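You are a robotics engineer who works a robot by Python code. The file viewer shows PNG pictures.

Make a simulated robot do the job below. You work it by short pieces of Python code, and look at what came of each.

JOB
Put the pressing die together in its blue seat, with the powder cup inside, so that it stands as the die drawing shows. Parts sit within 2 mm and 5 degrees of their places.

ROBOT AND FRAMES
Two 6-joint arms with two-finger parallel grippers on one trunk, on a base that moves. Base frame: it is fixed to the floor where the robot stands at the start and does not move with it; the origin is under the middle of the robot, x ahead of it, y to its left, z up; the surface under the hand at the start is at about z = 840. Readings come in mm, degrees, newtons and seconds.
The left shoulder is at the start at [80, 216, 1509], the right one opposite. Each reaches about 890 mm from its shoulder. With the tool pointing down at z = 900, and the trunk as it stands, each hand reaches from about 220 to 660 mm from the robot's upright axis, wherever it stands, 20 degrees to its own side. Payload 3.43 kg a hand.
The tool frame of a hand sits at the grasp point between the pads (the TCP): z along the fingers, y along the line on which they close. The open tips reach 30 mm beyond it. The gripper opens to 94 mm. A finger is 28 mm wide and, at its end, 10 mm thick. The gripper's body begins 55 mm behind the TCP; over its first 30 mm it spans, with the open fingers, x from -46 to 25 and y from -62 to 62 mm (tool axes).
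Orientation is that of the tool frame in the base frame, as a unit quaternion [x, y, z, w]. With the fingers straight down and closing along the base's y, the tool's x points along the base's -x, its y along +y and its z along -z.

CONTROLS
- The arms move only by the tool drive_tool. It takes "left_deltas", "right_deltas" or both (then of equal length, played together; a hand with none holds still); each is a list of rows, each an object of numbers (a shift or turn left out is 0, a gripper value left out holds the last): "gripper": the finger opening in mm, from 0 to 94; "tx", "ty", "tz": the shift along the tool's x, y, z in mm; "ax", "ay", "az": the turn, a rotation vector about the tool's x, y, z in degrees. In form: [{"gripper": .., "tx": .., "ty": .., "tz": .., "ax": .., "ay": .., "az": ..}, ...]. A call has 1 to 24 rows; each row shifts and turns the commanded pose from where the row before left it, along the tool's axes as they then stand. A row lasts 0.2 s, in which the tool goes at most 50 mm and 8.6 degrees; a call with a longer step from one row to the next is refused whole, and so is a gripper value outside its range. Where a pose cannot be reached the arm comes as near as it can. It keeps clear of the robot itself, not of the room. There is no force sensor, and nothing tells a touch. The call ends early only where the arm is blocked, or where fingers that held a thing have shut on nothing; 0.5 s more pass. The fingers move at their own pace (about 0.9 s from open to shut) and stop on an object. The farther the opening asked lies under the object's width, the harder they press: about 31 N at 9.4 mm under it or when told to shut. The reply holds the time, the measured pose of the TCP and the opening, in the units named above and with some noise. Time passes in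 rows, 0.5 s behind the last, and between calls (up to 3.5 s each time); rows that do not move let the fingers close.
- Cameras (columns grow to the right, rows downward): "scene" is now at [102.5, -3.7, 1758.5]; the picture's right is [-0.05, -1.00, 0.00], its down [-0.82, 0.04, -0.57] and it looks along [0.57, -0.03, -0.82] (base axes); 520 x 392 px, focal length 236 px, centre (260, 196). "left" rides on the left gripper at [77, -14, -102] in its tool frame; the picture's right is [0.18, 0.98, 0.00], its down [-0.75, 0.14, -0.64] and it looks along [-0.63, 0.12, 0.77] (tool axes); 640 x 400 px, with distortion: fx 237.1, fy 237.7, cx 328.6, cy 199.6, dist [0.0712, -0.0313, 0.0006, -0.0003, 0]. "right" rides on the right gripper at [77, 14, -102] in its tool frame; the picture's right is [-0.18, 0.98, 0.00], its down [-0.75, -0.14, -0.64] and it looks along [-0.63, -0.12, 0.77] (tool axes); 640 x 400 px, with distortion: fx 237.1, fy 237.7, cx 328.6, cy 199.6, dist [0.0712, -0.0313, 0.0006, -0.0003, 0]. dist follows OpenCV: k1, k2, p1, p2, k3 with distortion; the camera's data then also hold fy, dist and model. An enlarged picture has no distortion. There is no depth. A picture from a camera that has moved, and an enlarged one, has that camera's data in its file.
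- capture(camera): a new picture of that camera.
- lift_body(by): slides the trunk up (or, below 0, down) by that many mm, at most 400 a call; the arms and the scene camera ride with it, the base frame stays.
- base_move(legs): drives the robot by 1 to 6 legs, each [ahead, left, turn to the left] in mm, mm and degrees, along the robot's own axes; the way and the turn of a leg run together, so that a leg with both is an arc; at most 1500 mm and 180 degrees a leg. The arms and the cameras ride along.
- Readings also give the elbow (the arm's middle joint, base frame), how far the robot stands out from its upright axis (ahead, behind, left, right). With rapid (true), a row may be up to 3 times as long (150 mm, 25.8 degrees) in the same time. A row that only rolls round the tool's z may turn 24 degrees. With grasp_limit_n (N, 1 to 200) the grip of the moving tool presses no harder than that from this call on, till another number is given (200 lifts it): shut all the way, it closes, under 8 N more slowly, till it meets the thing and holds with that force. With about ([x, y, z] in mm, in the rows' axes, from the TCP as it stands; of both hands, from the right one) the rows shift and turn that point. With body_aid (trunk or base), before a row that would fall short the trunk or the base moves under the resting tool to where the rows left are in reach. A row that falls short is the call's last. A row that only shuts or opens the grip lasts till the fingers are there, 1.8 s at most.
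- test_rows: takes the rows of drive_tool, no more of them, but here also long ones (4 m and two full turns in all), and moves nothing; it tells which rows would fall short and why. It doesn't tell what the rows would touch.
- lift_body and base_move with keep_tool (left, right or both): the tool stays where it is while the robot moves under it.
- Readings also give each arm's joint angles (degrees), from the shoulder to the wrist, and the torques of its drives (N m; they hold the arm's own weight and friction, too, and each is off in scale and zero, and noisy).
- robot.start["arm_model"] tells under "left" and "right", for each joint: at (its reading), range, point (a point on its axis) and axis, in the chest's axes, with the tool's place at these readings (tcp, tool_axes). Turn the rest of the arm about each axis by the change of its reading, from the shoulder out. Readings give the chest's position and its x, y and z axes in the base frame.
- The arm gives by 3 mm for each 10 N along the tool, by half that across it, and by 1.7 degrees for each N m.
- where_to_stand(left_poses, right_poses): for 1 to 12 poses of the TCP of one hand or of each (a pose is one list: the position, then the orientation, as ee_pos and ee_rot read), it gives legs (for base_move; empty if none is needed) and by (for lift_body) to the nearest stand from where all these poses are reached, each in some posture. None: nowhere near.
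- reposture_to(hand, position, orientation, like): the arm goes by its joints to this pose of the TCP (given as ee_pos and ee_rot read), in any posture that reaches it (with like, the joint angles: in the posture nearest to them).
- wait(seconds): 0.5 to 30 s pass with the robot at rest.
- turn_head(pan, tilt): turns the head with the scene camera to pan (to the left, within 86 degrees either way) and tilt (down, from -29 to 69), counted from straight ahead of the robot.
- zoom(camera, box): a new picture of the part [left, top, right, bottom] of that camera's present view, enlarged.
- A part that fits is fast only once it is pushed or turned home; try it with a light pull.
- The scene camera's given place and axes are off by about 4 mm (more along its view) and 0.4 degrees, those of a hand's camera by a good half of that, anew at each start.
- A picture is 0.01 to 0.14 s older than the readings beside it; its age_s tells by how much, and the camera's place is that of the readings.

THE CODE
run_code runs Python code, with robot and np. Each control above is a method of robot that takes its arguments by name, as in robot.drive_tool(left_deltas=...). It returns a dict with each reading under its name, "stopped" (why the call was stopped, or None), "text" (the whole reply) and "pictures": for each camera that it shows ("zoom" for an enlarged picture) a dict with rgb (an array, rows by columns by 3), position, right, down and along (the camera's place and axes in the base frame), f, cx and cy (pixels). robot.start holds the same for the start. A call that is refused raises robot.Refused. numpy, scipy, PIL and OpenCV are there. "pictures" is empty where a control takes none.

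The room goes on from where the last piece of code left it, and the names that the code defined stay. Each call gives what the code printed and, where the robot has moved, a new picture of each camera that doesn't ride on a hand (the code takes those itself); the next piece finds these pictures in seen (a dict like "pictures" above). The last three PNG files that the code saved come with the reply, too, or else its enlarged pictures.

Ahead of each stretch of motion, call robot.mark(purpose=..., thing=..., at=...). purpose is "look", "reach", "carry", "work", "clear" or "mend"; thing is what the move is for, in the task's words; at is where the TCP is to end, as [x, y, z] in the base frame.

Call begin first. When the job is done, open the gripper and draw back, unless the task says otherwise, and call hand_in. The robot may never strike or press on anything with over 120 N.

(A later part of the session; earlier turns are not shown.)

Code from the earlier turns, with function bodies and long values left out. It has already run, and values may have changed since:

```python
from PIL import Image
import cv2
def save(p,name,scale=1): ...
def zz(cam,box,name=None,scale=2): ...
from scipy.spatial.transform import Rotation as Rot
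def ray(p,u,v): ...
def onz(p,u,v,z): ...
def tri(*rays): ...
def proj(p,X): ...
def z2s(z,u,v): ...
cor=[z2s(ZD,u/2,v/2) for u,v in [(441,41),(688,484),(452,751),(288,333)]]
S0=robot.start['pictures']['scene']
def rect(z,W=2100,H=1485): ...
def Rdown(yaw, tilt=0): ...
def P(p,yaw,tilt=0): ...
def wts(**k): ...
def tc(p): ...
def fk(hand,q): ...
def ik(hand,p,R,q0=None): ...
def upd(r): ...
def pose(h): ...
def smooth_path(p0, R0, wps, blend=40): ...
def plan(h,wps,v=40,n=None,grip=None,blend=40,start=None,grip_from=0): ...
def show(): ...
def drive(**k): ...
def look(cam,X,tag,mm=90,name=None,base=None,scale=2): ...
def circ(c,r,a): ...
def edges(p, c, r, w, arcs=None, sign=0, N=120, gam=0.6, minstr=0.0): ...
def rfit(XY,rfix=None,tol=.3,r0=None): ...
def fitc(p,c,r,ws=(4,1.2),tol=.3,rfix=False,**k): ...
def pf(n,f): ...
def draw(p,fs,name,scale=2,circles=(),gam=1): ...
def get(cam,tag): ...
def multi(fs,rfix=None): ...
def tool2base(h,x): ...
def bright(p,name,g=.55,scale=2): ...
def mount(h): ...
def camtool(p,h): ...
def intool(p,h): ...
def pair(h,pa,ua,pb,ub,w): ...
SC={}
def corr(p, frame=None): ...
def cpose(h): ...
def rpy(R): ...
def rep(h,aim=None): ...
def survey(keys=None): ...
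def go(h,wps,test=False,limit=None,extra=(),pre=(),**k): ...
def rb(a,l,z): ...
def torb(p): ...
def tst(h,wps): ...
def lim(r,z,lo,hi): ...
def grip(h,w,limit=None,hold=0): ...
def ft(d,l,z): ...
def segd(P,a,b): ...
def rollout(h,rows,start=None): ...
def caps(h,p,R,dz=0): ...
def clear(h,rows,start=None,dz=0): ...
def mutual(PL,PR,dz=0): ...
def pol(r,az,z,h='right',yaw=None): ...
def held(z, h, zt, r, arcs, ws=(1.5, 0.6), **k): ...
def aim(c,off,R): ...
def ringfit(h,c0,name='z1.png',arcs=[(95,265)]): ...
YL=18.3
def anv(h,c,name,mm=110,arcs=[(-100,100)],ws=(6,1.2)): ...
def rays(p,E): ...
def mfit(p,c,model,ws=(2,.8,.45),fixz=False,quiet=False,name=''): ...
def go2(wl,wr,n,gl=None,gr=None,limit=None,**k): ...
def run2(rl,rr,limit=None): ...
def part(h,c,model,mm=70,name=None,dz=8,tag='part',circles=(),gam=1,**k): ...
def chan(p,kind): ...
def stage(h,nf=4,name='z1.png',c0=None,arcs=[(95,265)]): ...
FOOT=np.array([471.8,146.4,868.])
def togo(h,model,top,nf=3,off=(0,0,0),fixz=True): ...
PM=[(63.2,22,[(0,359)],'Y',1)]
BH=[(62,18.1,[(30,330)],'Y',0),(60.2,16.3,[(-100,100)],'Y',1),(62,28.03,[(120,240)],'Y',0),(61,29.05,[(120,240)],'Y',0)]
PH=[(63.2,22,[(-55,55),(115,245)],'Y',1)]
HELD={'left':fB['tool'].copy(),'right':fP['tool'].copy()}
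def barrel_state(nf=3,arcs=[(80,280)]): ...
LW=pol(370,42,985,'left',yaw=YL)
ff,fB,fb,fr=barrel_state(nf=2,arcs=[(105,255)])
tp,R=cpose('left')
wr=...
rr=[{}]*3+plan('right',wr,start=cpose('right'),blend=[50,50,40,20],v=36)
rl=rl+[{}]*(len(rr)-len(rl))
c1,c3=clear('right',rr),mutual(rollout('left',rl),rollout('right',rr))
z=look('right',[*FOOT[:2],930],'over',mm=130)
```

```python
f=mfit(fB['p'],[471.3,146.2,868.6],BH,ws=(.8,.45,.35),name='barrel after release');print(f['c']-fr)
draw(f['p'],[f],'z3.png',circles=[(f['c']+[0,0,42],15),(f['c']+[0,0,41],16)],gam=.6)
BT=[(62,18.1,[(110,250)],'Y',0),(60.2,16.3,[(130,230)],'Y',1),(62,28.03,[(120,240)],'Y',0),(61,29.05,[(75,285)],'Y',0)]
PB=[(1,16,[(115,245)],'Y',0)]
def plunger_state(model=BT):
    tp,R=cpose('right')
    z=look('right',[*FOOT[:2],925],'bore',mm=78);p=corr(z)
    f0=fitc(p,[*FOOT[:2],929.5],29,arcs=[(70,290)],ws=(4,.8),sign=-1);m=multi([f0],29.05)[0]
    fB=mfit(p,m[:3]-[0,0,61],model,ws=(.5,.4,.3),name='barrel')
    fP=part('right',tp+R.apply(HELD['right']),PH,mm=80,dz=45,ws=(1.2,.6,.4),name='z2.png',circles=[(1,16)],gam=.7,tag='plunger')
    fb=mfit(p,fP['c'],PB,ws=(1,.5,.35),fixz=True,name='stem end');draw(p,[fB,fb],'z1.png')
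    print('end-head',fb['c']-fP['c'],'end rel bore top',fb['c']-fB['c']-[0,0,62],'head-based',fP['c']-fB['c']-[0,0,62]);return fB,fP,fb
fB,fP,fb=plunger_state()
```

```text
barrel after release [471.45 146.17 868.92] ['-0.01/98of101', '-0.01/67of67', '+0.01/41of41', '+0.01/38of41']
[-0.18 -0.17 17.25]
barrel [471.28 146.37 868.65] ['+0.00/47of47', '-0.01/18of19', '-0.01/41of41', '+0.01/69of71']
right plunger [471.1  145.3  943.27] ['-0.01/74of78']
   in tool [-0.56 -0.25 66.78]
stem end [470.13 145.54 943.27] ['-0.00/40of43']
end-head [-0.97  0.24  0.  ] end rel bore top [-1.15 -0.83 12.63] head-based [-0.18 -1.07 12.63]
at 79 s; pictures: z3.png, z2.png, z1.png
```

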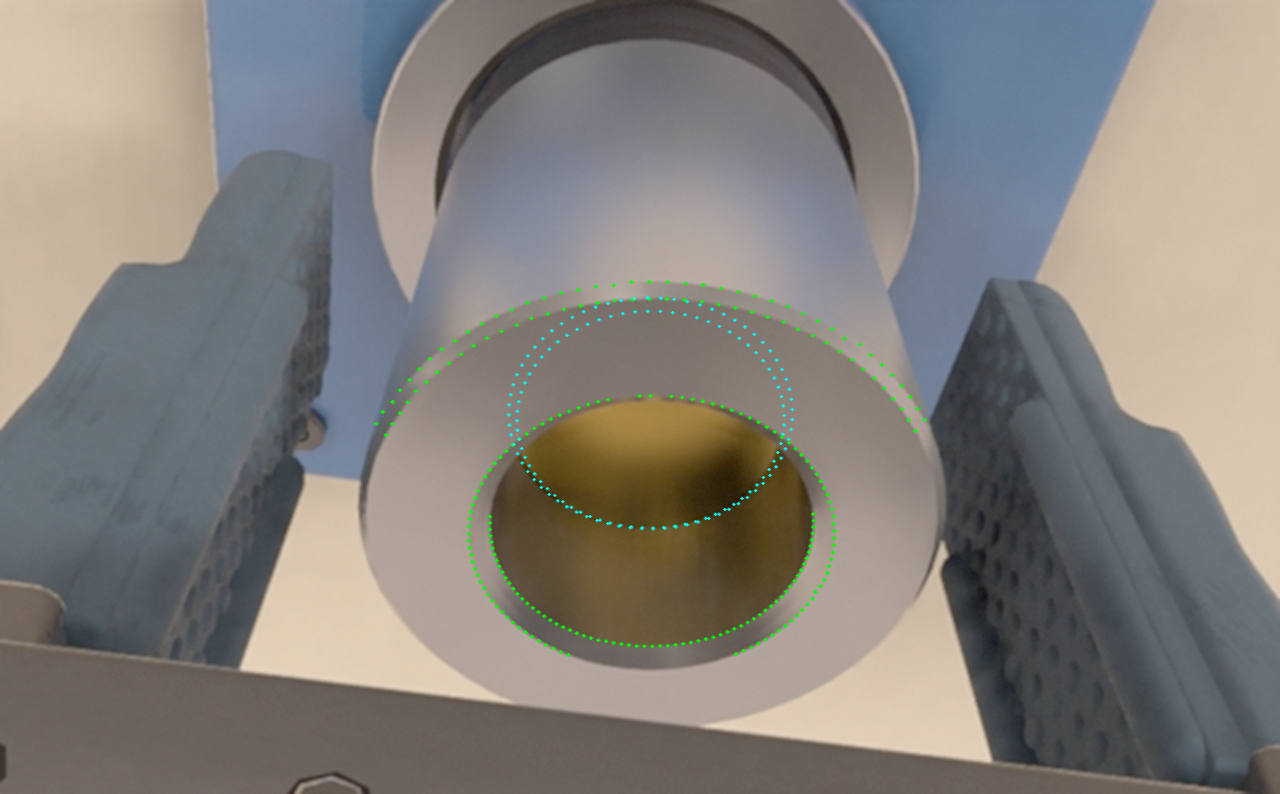

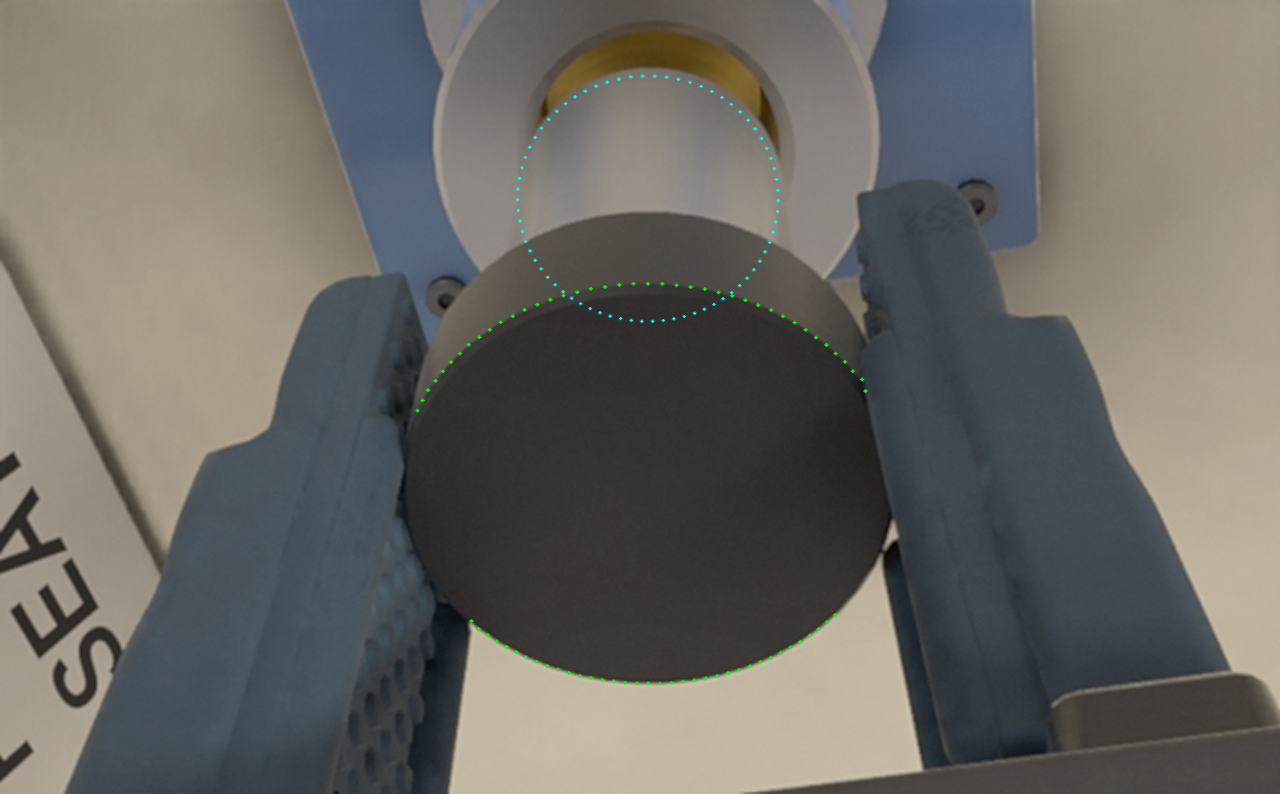

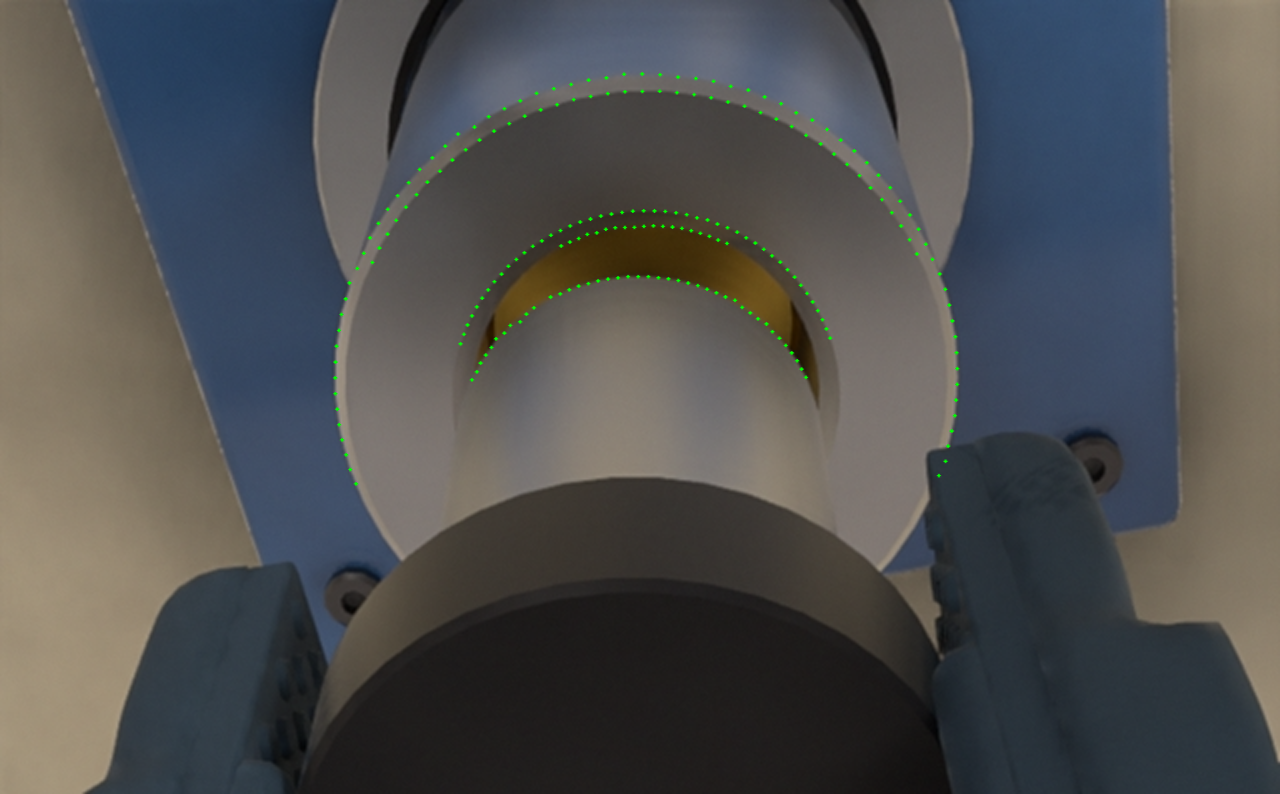

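```python
tp,R=cpose('right');endt=R.inv().apply(fb['c']-tp)
Rn=Rot.from_euler('xy',[-.1,-.5],degrees=True)*R
t=fB['c']+[0,0,62+1.5]-Rn.apply(endt)
go('right',[(t+[0,0,4],Rn),(t,Rn)],n=3)
HELD['right']=np.array([.2,-.2,66.3])
fB,fP,fb=plunger_state([BT[0],BT[2],BT[3]])
```

```text
right aim [471.42 146.52 998.93] cam-tcp [470.81 147.38 998.11] [-0.2  -0.12 18.17] | read [470.5 146.8 998.1] [-0.26 -0.19 18.3 ] w 44.6 stopped None 
   q [-54.3, 29.6, 0.0, 73.0, -0.3, -102.6, 60.4] tau [0.3, 17.56, -0.02, 9.49, -0.07, 0.01, 0.01] t 80.0 trunk [-800.0, 40.0]
barrel [470.86 146.79 867.34] ['-0.01/47of47', '-0.01/41of41', '+0.01/64of71']
right plunger [470.76 147.07 931.82] ['+0.00/74of78']
   in tool [ 0.29 -0.06 66.29]
stem end [470.41 147.31 931.82] ['-0.00/40of43']
end-head [-0.35  0.24  0.  ] end rel bore top [-0.44  0.52  2.48] head-based [-0.09  0.28  2.48]
at 80 s; pictures: scene, z2.png, z1.png
```

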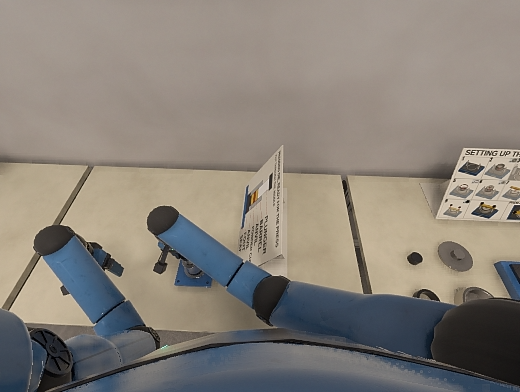

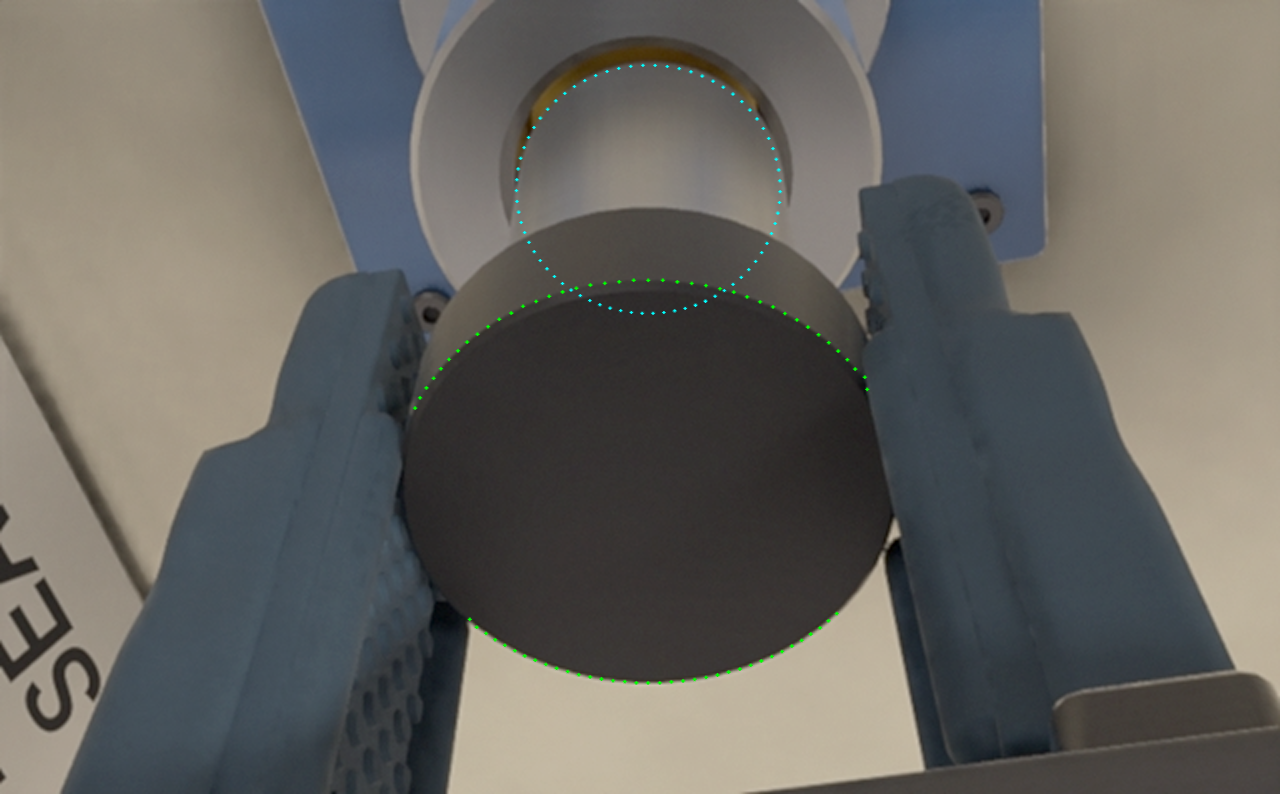

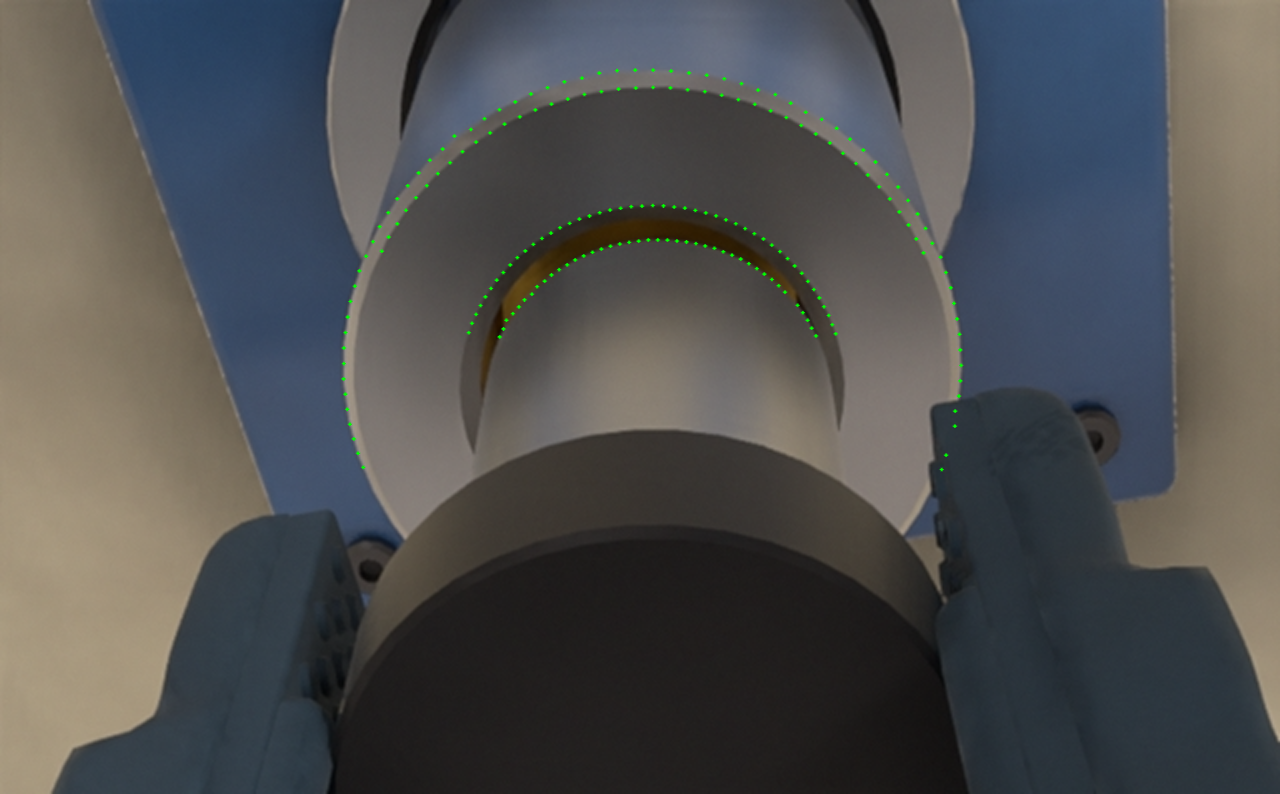

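```python
tp,R=cpose('right')
go('right',[(tp+[.35,-.45,-2.5],R),(tp+[.3,-.4,-23.2],R)],n=8,blend=1)
fB,fP,fb=plunger_state([(62,18.1,[(130,230)],'Y',0),BT[2],(61,29.05,[(90,270)],'Y',0)])
```

```text
right aim [471.11 146.98 974.91] cam-tcp [473.28 146.05 976.75] [-0.17 -0.23 18.2 ] | read [472.5 146.2 976.6] [-0.28 -0.3  18.3 ] w 44.6 stopped None 
   q [-54.2, 29.3, 0.0, 69.5, -0.4, -98.7, 60.4] tau [-0.07, 17.32, 0.12, 8.29, -0.1, 0.11, 0.05] t 81.7 trunk [-800.0, 40.0]
barrel [472.6  145.78 868.47] ['+0.00/33of33', '-0.01/41of41', '+0.01/58of61']
right plunger [473.63 145.8  909.85] ['-0.01/73of79']
   in tool [ 0.02 -0.15 66.9 ]
stem end [473.96 146.02 909.85] ['+0.01/27of43']
end-head [0.33 0.22 0.  ] end rel bore top [  1.36   0.24 -20.61] head-based [  1.03   0.02 -20.61]
at 82 s; pictures: scene, z2.png, z1.png
```

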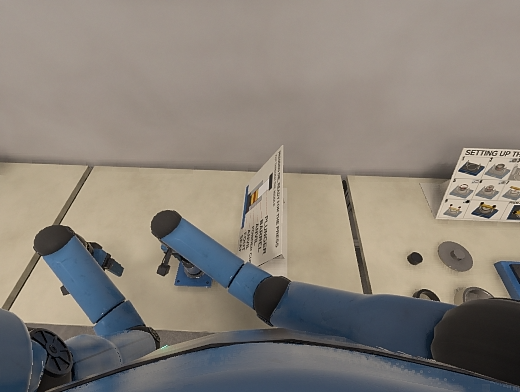

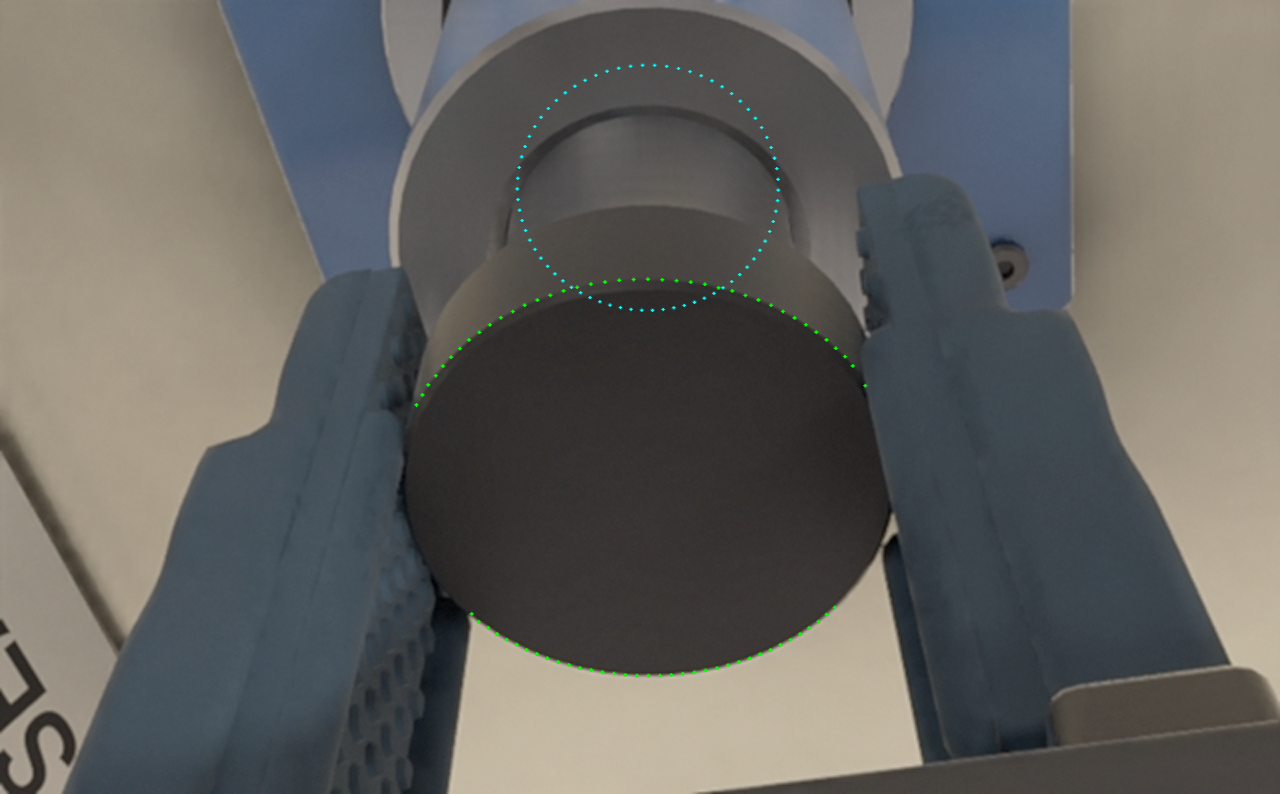

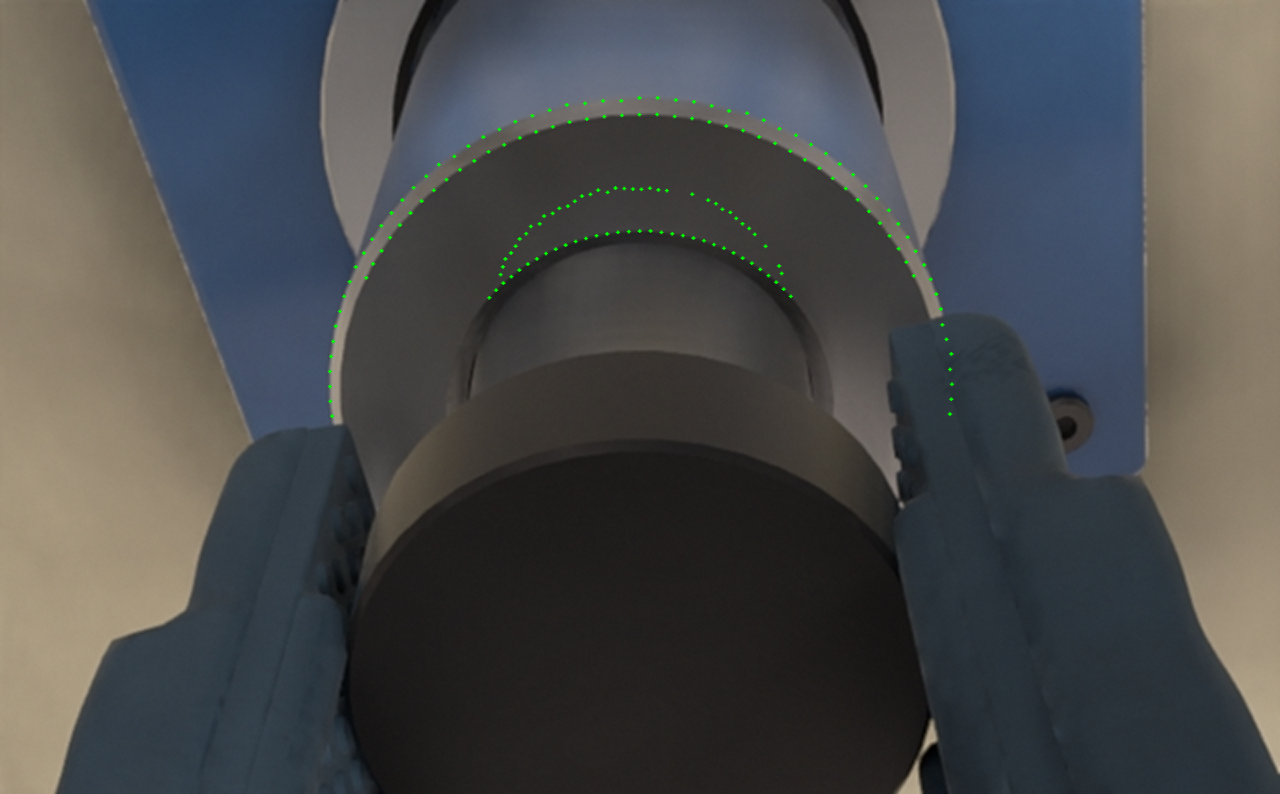

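```python
END=pol(240,57,988,yaw=18)
robot.mark(purpose="clear",thing="plunger",at=[float(x) for x in END[0]])
grip('right',70)
z=look('right',[*FOOT[:2],925],'final',mm=135);p=corr(z)
f0=fitc(p,[*FOOT[:2],856],40,arcs=[(100,260)],ws=(4,.8),sign=-1);m=multi([f0],40)[0];print('ring',m)
fB2=mfit(p,fB['c'],[(62,18.1,[(130,230)],'Y',0),BT[2],(61,29.05,[(80,280)],'Y',-1)],ws=(.9,.5,.4),name='barrel')
fP2=part('right',fB2['c']+[0,0,42],PM,mm=80,dz=45,ws=(2.5,.6,.4),name='z2.png',gam=.7,tag='plunger')
print('barrel rel seat floor',fB2['c']-m[:3]+[0,0,5.5],'plunger rel barrel base',fP2['c']-fB2['c']);draw(p,[f0,fB2],'z1.png',gam=.8)
assert abs(fP2['c'][2]-fB2['c'][2]-42)<1.5
tp,R=cpose('right')
wr=[([tp[0],tp[1],1030],Rdown(18)),pol(470,54.6,1024,yaw=18),pol(410,55.5,1004,yaw=18),pol(310,57.5,988,yaw=18),END]
rows=go('right',wr,test=True,blend=[18,20,40,40],v=36);c1=clear('right',rows);print(c1,[p.round().tolist() for p,_ in rollout('right',rows)][:5])
assert min(c1)>25
go('right',wr,blend=[18,20,40,40],v=36)
zf_=look('scene',[*FOOT[:2],905],'final',mm=60);Image.fromarray(cv2.resize(zf_['rgb'][50:340,110:410],None,fx=3.5,fy=3.5,interpolation=cv2.INTER_CUBIC)).save('z3.png')
```

```text
right aim None cam-tcp [472.47 145.98 975.44] [-0.11 -0.31 18.19] | read [472.7 145.9 975.7] [-0.28 -0.3  18.3 ] w 70.5 stopped None 
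   q [-54.2, 29.3, 0.0, 69.2, -0.4, -98.5, 60.3] tau [0.11, 15.99, -0.17, 7.74, -0.04, -0.13, 0.0] t 82.5 trunk [-800.0, 40.0]
ring [471.85 146.16 856.99  40.18]
barrel [471.33 146.25 868.95] ['-0.00/33of33', '-0.02/41of41', '+0.01/62of63']
right plunger [471.17 146.19 910.3 ] ['+0.00/120of120']
   in tool [ 1.52  0.73 65.13]
barrel rel seat floor [-0.53  0.09 17.47] plunger rel barrel base [-0.16 -0.06 41.35]
12 every row is in reach
[89, 88, 90, 89, 87, 66, 55, 57, 59, 67, 75, 79] [[472.0, 146.0, 985.0], [472.0, 146.0, 1010.0], [468.0, 131.0, 1028.0], [457.0, 97.0, 1024.0], [447.0, 64.0, 1014.0]]
right aim [ 402.38 -131.65  988.  ] cam-tcp [ 402.33 -131.44  988.68] [-0.09  0.18 17.61] | read [ 401.7 -132.2  987.9] [ 0.    0.   17.83] w 70.5 stopped None 
   q [-57.2, -16.0, 0.0, 127.9, 0.1, -112.1, 63.9] tau [0.55, 2.33, 0.04, 7.78, -0.03, -0.08, -0.02] t 85.4 trunk [-800.0, 40.0]
at 85 s; pictures: scene, z2.png, z1.png, z3.png
```

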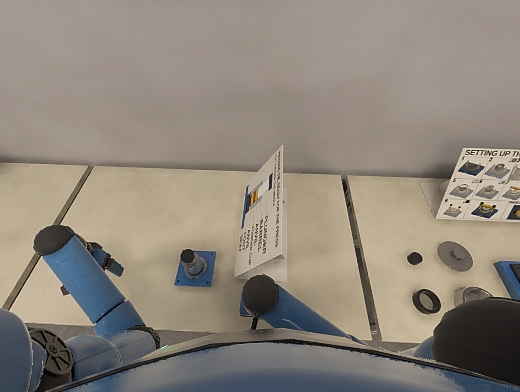

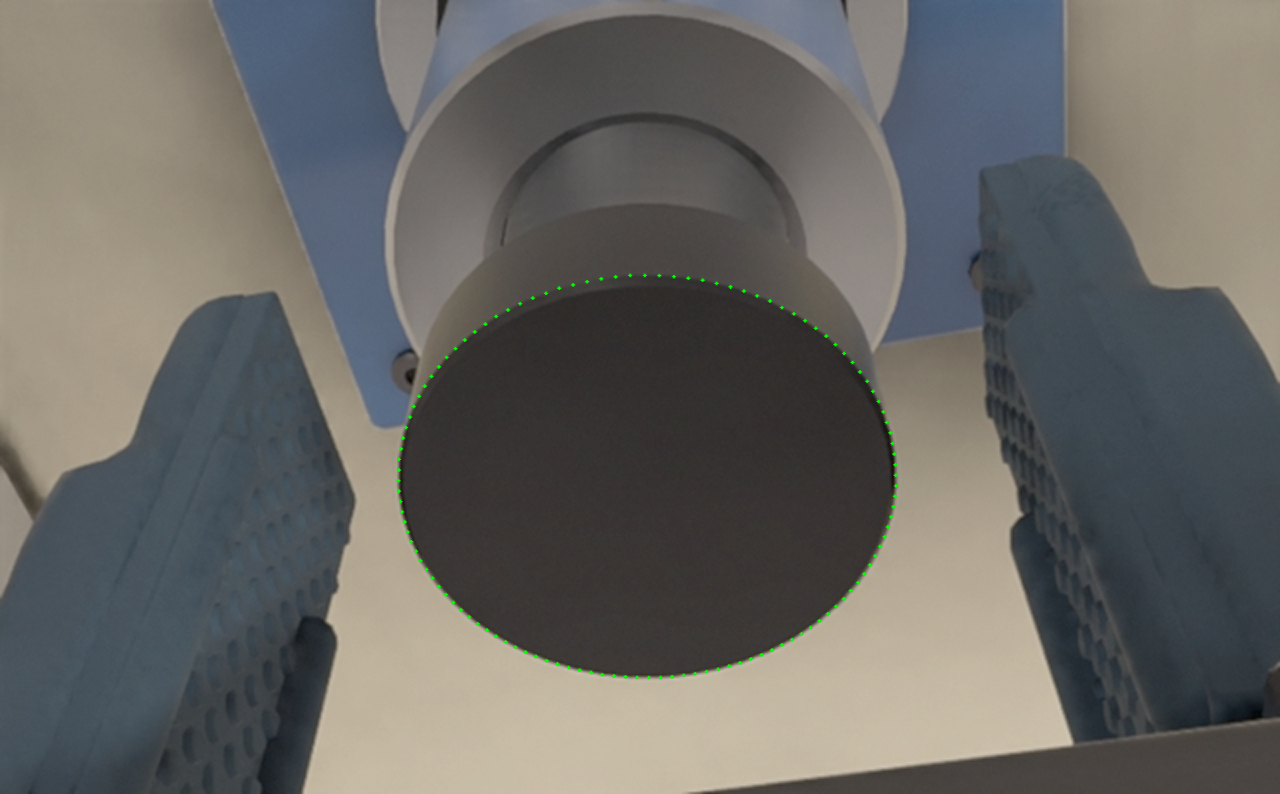

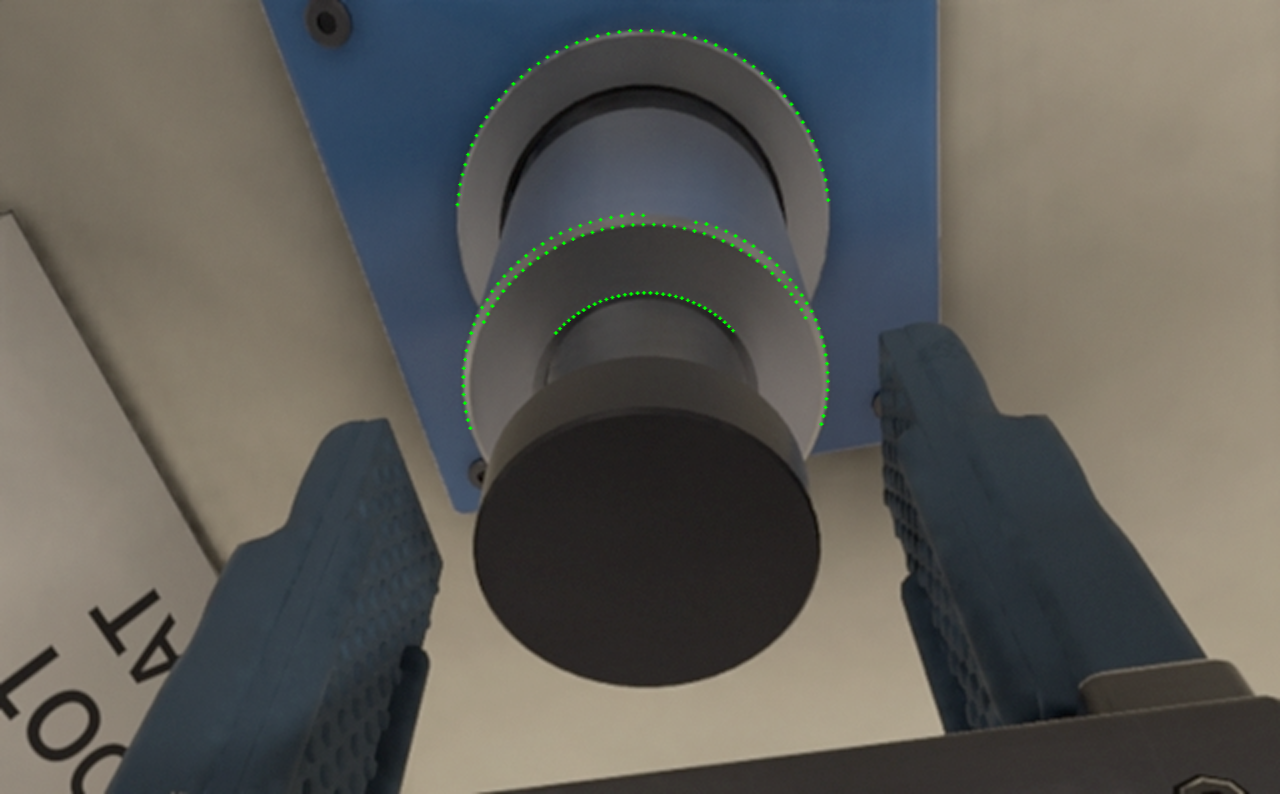

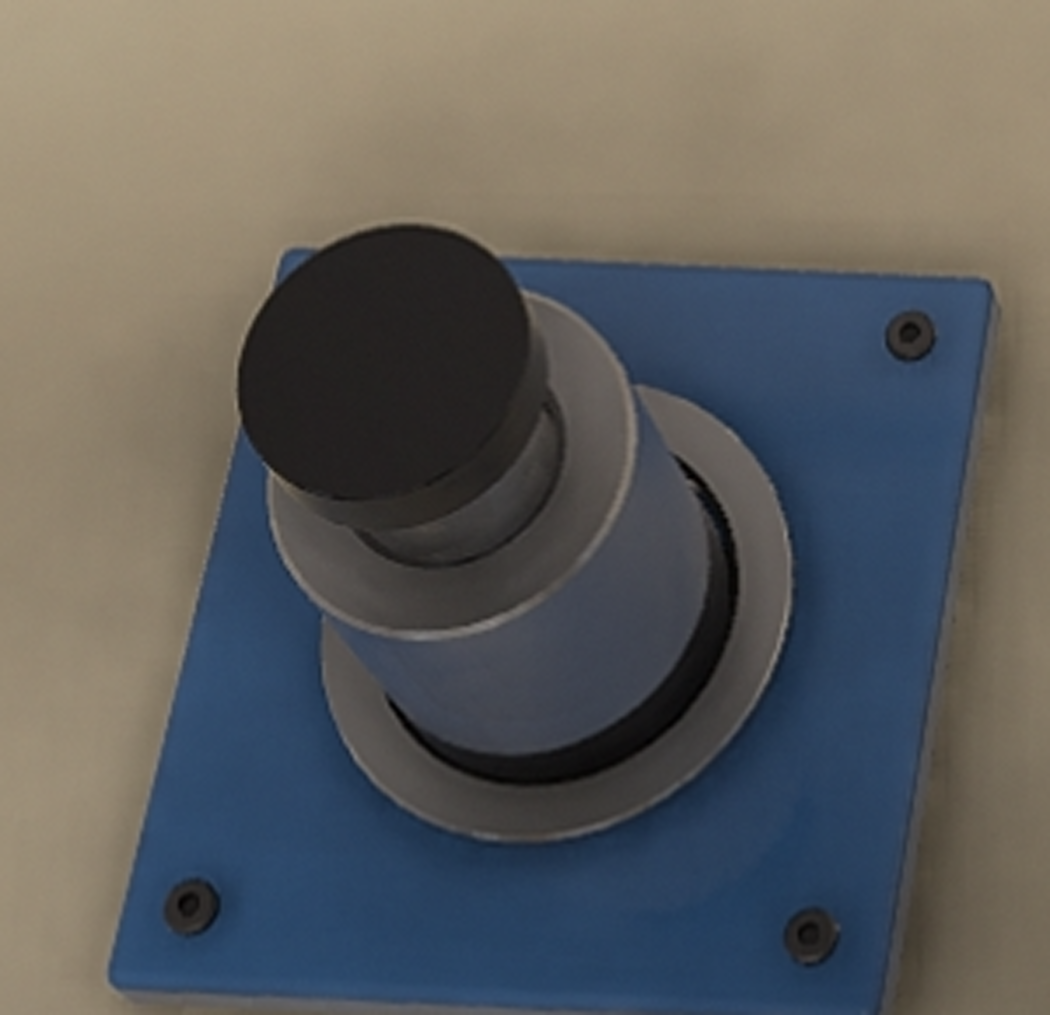

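```python
f=fitc(zf_,SC['seat']+[-1.5,-1.2,4],40,ws=(4,1.5),tol=.5,arcs=[(70,290)],rfix=True);c=f['c']-[0,0,5.5]
im=draw(zf_,[],None,scale=3,circles=[(c+[0,0,19],29),(c+[0,0,79],29),(c+[0,0,123.2],22)]);Image.fromarray(im[150:1020,330:1230]).save('z1.png')
zc_=zz('scene',[150,130,370,296]);im=draw(zc_,[],None)
for X in (onz(S0,*cor[2],841),onz(S0,*cor[3],841),ft(467.3,-302.2,1099.8),ft(881.2,-302.2,1106.8)):
    u,v=proj(zc_,X)[0];cv2.circle(im,(int(u*2),int(v*2)),6,(255,0,0),1)
Image.fromarray(im).save('z2.png')
```

```text
at 85 s; pictures: z1.png, z2.png
```

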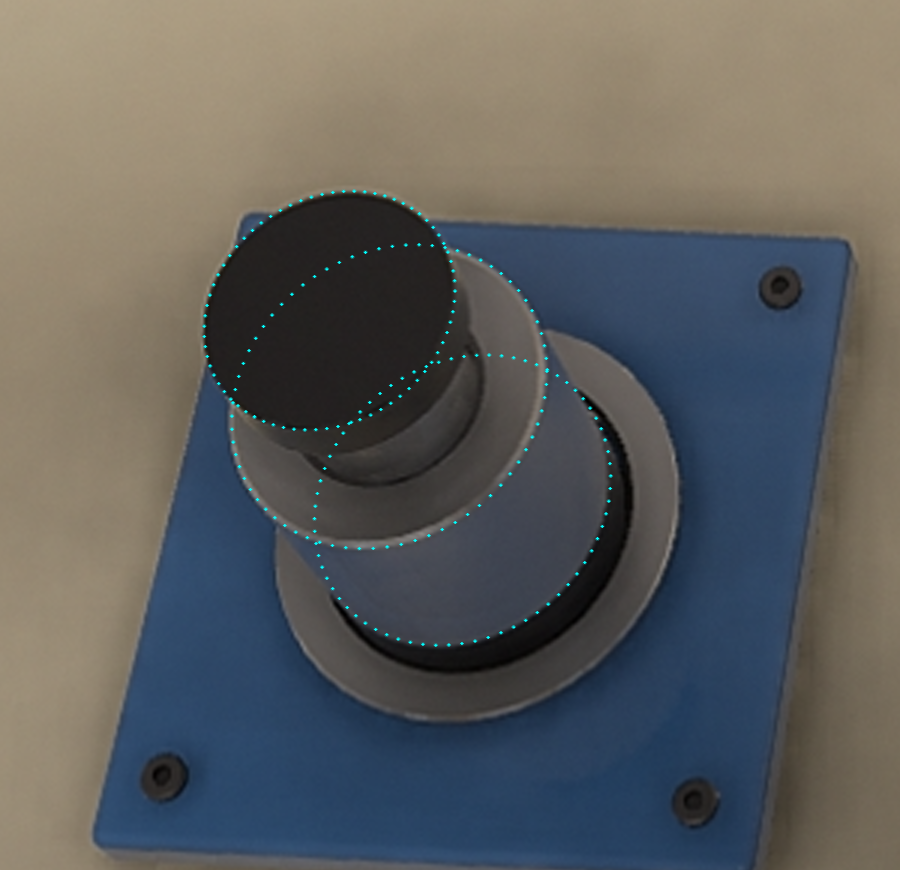

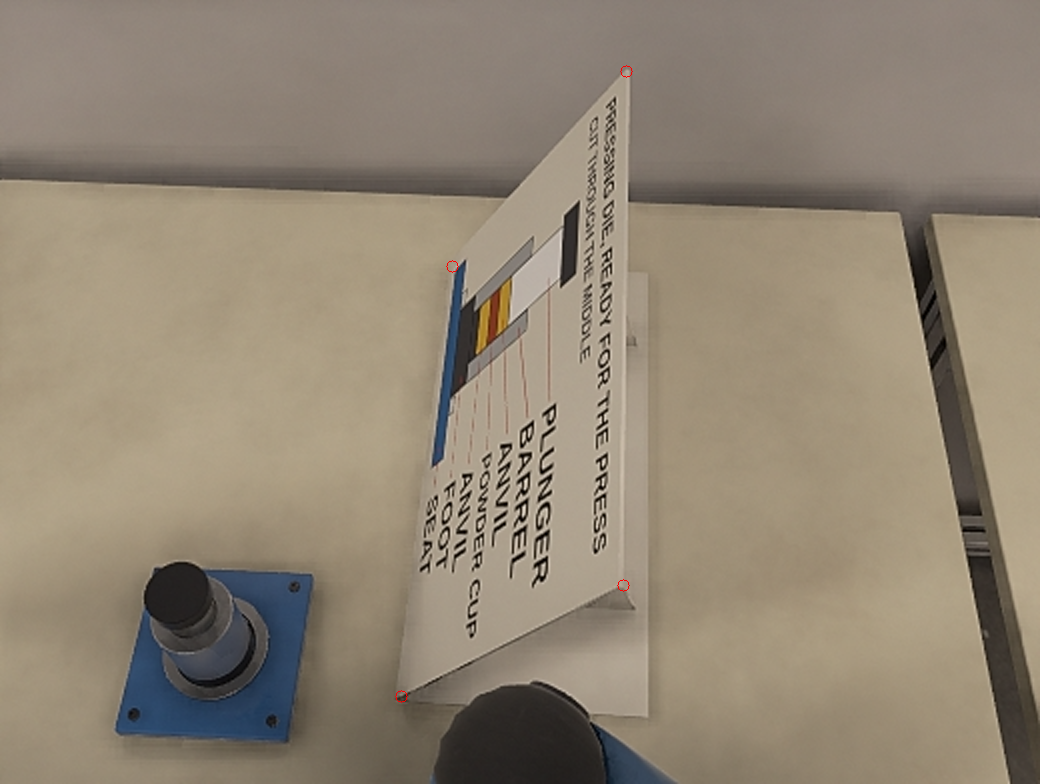

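Request:
hand_in()

```text
Handed in.
```

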